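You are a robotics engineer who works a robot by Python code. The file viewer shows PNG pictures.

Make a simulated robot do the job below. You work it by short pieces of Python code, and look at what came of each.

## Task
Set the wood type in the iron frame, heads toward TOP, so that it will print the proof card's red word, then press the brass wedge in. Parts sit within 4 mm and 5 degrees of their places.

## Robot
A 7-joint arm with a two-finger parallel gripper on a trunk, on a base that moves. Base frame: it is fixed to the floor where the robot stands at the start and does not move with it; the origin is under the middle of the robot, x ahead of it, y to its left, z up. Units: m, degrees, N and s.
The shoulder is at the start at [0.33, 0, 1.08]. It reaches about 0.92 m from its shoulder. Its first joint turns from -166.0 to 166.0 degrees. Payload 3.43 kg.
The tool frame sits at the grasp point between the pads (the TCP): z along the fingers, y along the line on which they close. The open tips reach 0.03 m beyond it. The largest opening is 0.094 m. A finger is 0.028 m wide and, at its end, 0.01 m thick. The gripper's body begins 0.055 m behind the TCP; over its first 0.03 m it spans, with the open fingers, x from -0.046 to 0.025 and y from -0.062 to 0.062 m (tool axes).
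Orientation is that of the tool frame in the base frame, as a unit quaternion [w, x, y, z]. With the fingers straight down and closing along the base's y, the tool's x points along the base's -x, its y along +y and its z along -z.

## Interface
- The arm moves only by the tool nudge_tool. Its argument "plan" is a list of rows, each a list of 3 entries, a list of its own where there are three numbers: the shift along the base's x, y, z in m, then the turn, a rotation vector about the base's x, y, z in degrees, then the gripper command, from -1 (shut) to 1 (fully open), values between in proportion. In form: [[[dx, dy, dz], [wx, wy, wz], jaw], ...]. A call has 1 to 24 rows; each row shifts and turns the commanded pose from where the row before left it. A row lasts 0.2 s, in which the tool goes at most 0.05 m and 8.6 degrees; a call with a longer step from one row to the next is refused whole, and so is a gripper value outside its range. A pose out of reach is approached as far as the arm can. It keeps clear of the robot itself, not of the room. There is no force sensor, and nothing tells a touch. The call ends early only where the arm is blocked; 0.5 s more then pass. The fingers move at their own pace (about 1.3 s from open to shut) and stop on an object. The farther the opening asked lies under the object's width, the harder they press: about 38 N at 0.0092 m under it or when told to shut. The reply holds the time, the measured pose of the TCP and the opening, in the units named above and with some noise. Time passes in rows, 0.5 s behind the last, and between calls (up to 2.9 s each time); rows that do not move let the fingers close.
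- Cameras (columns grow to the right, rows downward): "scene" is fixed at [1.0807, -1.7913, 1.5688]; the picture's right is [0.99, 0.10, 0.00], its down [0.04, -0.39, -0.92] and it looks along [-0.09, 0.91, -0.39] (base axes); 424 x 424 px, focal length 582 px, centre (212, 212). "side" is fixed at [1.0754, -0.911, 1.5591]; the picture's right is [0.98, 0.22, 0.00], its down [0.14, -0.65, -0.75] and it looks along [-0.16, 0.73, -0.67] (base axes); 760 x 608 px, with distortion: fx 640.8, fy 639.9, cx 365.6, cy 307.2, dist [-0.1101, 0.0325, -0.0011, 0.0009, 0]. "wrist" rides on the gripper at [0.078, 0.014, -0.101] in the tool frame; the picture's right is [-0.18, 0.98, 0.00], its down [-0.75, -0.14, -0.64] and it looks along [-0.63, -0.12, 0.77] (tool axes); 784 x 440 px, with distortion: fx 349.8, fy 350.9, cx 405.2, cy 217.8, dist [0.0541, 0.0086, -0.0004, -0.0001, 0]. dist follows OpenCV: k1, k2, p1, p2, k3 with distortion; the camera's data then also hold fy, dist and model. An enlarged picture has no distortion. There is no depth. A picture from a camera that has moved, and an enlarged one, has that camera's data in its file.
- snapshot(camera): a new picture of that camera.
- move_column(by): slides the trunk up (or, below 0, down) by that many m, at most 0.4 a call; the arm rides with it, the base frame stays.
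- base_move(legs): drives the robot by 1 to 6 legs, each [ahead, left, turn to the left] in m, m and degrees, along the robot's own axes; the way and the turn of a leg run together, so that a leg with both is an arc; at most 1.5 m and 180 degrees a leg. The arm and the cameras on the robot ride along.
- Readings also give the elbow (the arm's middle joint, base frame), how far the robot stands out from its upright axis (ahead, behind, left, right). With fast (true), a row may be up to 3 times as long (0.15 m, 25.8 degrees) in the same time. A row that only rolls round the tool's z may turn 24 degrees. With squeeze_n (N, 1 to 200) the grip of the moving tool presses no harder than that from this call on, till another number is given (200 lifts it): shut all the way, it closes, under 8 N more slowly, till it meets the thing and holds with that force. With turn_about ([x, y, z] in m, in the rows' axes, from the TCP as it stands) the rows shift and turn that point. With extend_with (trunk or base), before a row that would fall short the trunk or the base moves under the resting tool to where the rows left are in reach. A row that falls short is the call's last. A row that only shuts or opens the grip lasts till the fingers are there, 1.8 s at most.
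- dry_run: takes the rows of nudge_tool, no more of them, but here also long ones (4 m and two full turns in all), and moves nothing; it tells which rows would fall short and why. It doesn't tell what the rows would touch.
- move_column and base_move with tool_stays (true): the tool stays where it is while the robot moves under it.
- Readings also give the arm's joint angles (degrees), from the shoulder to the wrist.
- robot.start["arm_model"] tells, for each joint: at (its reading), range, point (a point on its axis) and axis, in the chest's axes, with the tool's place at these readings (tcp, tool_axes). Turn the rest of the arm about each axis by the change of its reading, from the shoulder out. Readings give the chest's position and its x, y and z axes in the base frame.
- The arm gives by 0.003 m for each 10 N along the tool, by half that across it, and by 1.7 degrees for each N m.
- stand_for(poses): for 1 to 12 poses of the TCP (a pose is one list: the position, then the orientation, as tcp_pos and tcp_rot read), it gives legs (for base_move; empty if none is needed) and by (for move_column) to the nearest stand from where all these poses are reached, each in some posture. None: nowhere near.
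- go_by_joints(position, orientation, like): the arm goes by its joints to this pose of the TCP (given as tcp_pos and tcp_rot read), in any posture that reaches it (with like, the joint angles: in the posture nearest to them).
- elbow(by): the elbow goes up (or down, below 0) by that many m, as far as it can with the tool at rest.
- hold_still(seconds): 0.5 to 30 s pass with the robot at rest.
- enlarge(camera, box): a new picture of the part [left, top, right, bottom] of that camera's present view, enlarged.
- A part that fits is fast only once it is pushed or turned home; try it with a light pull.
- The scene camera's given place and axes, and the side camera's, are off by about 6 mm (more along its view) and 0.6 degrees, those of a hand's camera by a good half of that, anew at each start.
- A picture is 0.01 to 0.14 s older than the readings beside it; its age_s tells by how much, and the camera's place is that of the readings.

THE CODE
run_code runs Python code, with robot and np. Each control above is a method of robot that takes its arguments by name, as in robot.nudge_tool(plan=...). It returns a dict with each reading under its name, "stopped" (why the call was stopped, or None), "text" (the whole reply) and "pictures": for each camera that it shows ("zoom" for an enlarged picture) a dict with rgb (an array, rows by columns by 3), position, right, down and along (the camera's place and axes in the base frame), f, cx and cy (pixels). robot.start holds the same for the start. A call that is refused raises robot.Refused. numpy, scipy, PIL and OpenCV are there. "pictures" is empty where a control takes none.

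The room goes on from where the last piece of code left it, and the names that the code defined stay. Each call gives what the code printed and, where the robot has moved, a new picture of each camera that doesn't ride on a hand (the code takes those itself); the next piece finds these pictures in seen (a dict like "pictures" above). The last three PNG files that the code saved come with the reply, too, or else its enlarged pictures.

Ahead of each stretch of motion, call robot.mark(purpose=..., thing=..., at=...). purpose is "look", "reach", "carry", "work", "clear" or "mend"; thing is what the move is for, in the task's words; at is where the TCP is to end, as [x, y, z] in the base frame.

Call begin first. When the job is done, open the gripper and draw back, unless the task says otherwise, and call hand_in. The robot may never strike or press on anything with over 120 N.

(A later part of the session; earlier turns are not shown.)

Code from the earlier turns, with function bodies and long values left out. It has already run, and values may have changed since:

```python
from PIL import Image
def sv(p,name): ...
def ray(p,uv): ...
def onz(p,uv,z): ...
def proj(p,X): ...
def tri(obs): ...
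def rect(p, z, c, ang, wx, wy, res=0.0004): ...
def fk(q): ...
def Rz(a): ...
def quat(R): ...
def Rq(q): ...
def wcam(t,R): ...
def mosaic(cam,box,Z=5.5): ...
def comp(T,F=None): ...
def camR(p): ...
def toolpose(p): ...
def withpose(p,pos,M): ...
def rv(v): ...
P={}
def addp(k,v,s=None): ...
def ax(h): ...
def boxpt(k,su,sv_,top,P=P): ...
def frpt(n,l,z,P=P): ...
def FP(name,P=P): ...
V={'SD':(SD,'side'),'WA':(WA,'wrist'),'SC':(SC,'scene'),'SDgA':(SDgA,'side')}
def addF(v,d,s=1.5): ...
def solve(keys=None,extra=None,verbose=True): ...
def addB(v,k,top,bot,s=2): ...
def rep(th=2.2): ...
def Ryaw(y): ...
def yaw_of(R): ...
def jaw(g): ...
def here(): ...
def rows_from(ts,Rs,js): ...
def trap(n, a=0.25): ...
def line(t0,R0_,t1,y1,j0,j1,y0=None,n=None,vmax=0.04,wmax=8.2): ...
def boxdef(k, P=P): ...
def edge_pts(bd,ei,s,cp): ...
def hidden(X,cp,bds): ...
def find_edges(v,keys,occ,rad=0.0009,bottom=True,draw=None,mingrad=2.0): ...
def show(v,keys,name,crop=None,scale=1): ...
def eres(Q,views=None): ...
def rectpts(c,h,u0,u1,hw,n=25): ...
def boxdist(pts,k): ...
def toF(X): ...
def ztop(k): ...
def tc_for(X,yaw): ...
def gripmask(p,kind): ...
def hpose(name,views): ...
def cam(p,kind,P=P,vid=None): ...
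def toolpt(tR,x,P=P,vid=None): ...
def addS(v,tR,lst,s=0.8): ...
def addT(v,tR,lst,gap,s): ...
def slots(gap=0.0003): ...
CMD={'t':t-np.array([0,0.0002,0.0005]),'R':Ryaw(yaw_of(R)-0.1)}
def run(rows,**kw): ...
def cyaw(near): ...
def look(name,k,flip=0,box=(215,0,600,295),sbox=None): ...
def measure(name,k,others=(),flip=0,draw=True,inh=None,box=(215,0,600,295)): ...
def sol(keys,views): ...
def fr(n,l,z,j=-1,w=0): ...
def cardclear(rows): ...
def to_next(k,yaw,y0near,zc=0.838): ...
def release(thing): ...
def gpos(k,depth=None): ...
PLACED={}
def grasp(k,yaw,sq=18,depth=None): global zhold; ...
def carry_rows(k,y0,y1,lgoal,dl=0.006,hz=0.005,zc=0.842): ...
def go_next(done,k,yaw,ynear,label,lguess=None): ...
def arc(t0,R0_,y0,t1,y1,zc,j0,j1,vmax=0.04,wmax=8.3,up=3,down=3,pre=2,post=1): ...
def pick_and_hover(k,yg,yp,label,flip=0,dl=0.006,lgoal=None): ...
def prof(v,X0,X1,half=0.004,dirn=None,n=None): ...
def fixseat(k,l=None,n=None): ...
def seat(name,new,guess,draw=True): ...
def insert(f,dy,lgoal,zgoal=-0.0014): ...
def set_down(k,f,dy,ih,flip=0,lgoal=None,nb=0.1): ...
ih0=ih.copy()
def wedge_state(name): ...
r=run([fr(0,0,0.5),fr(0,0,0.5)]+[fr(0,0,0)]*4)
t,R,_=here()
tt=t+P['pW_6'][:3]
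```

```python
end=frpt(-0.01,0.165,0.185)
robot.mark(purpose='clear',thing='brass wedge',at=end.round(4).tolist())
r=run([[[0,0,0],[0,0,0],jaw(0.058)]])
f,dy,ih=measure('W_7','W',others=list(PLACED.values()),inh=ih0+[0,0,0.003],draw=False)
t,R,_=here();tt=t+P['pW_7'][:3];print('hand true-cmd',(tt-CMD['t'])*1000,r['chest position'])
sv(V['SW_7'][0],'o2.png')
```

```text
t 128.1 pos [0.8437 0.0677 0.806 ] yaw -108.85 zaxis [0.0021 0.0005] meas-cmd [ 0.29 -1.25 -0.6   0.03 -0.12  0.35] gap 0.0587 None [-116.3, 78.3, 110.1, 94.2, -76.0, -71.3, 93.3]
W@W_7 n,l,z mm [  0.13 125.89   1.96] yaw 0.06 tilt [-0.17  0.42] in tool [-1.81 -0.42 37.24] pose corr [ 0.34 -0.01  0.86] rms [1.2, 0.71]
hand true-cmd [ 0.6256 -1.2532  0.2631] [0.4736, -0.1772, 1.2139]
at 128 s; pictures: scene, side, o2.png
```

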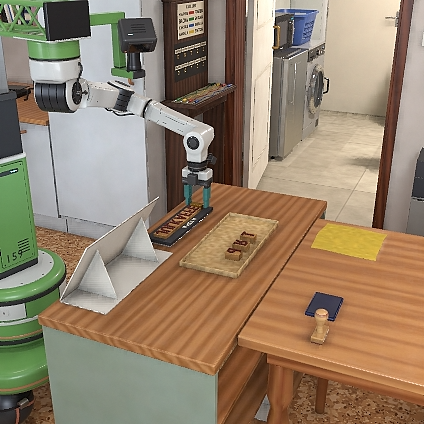

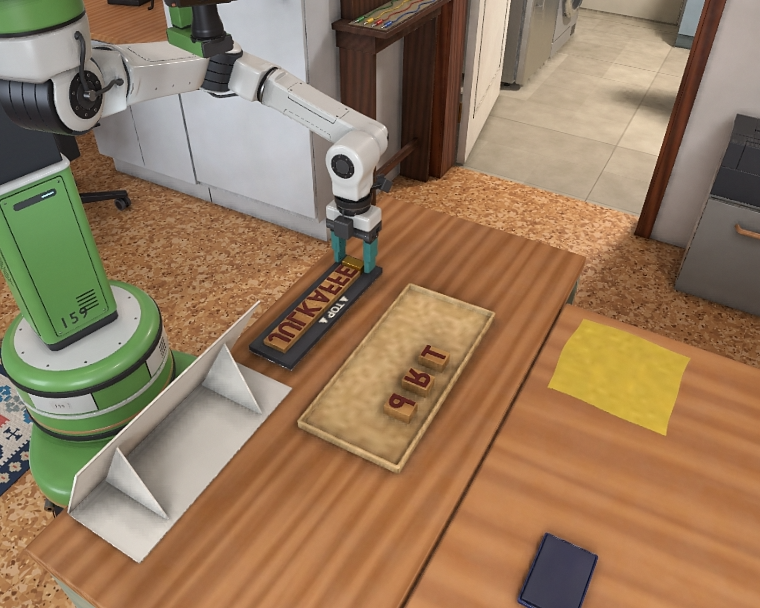

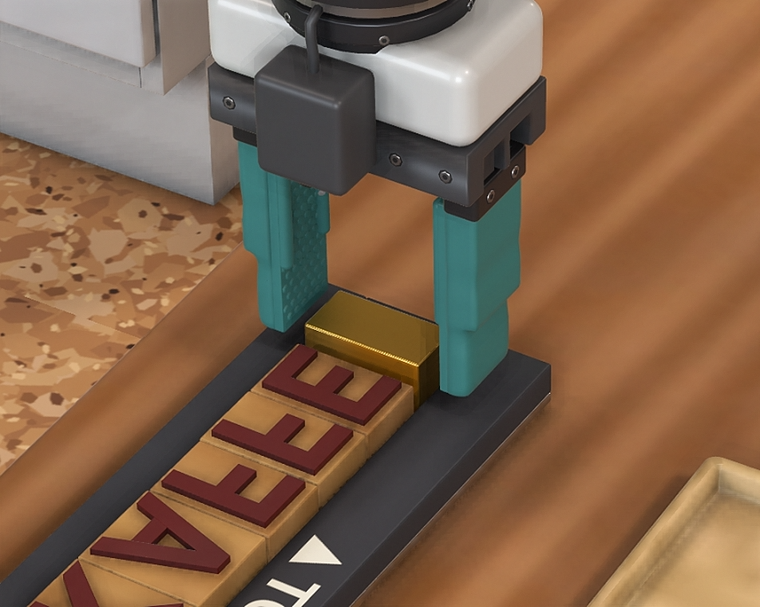

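```python
s=trap(7);d=end-CMD['t']
ts=[CMD['t']+np.r_[d[:2]*x*x,d[2]*x] for x in s]
rows=rows_from(ts,[CMD['R']]*8,[jaw(0.058)+(1-jaw(0.058))*min(1,i/5) for i in range(8)])
dr=robot.dry_run(plan=rows)['text'];assert dr.startswith('every'),dr
r=run(rows)
seat('S_end',['W'],[0.126],draw=False)
c=cam(V['S_end'][0],'side')
im,_=rect(c,P['frame'][3]+0.0105,P['frame'][:2],P['frame'][2],0.34,0.11,res=0.0003)
Image.fromarray(np.vstack([im,im[:,::-1]])).save('o1.png')
WZ=comp(mosaic('wrist',[290,60,520,295],Z=4));sv(WZ,'o2.png')
SD2=comp(mosaic('side',[243,247,502,478],Z=4));sv(SD2,'o3.png')
```

```text
t 129.9 pos [0.848  0.1061 0.9555] yaw -108.83 zaxis [0.001  0.0014] meas-cmd [ 1.59 -0.23  2.81  0.08 -0.05  0.37] gap 0.0941 None [-119.9, 89.4, 99.2, 97.1, -88.2, -81.0, 98.2]
J [   0.27 -123.13   -1.53] yaw 1.08 gap 0.30
U [ -0.13 -92.15  -1.53] yaw -0.03 gap 0.57
L [ -0.66 -61.46  -1.53] yaw 0.39 gap -0.17
K [ -0.54 -29.8   -1.53] yaw -0.40 gap 0.39
A [-0.41  6.09 -1.54] yaw 0.41 gap -0.36
F2 [ 0.16 40.11 -1.53] yaw 0.23 gap 0.68
F1 [-0.41 68.77 -1.53] yaw -0.72 gap -0.17
E [-0.38 97.98 -1.53] yaw -0.13 gap 0.40
W [ -0.29 126.29   1.46] yaw 0.59 gap 3.08
at 130 s; pictures: scene, side, o1.png, o2.png, o3.png
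```

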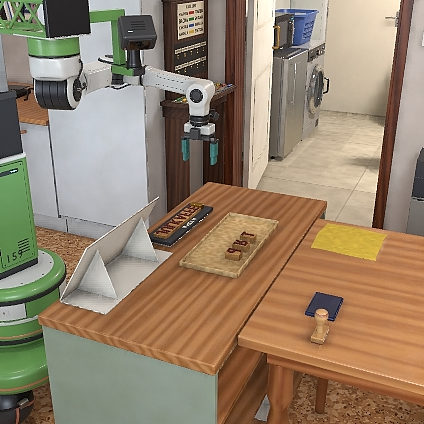

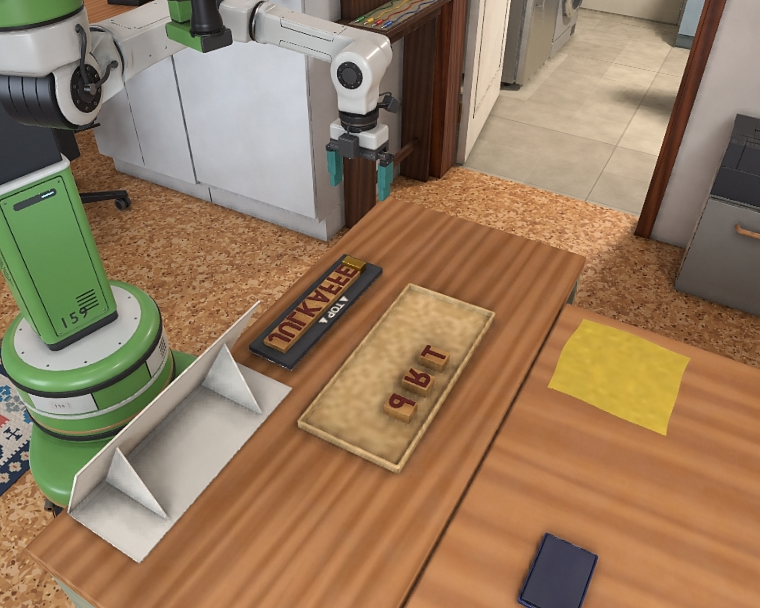

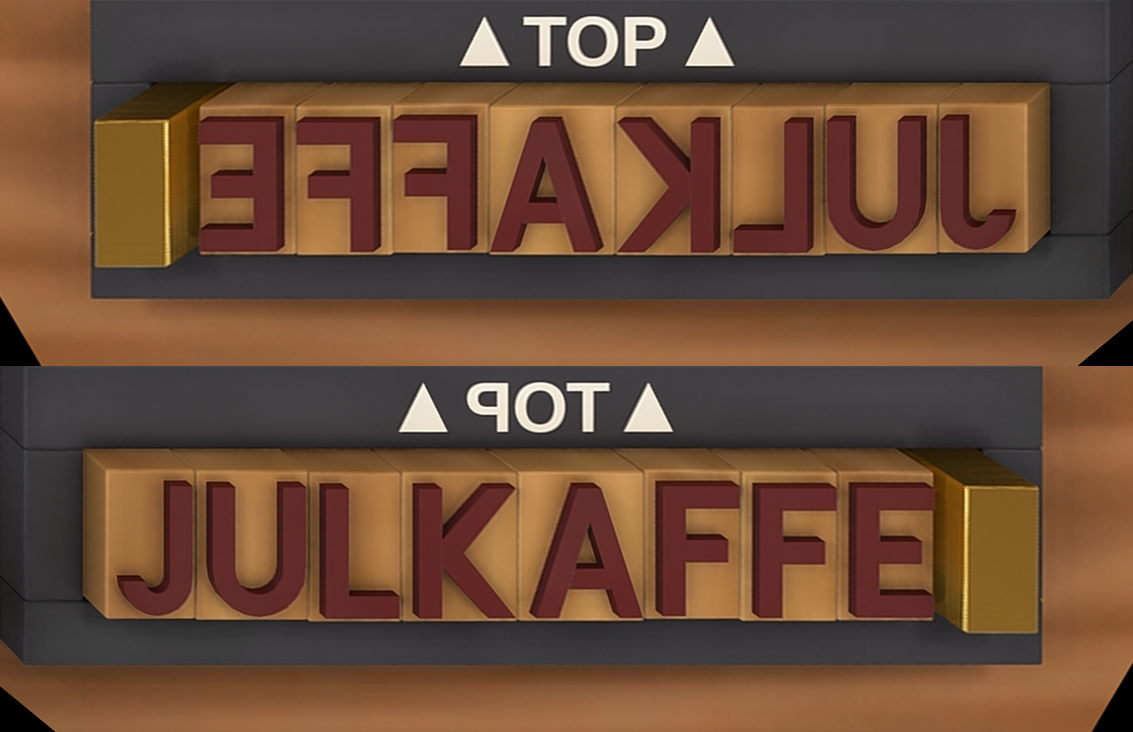

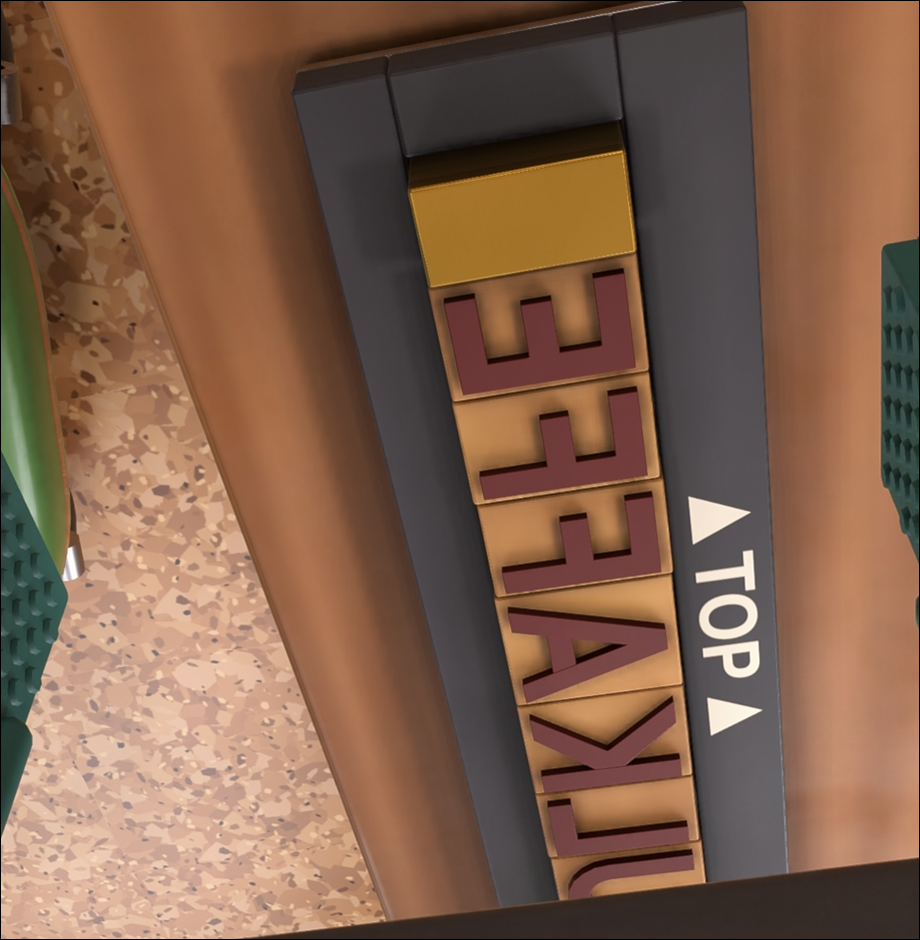

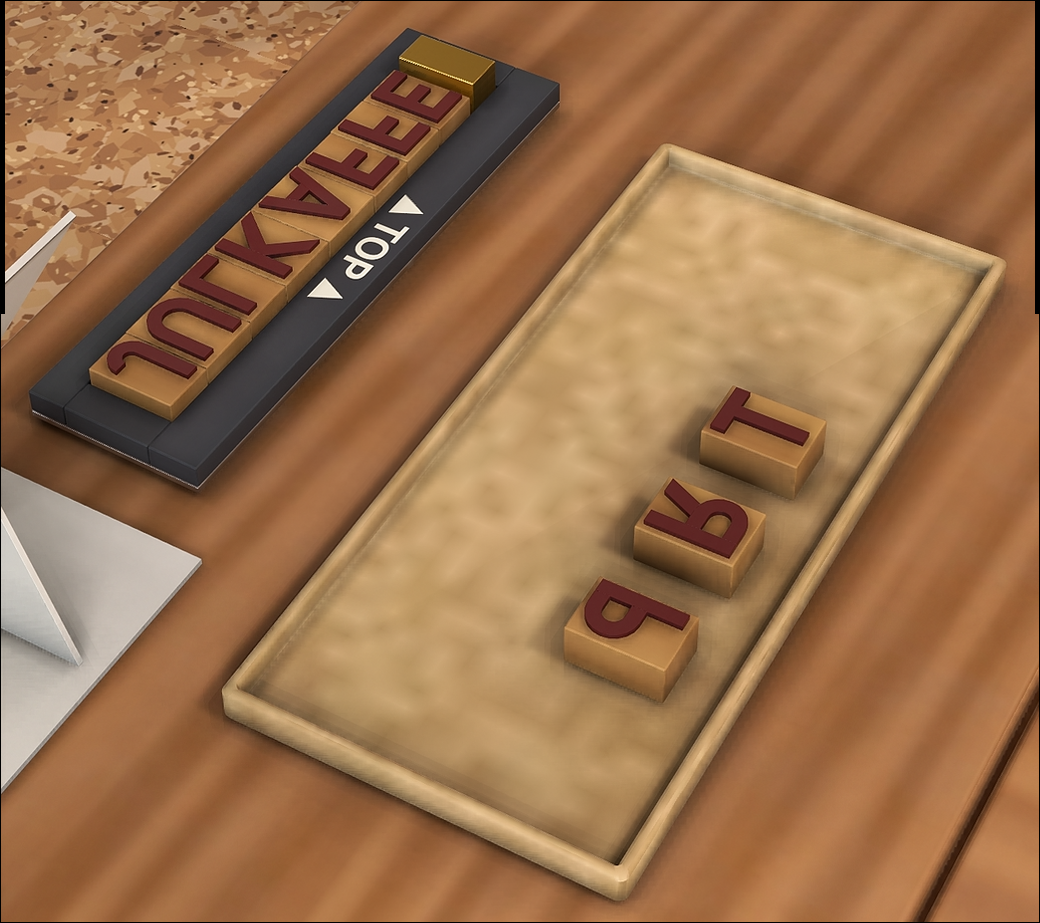

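Request:
hand_in()

```text
Handed in.
```

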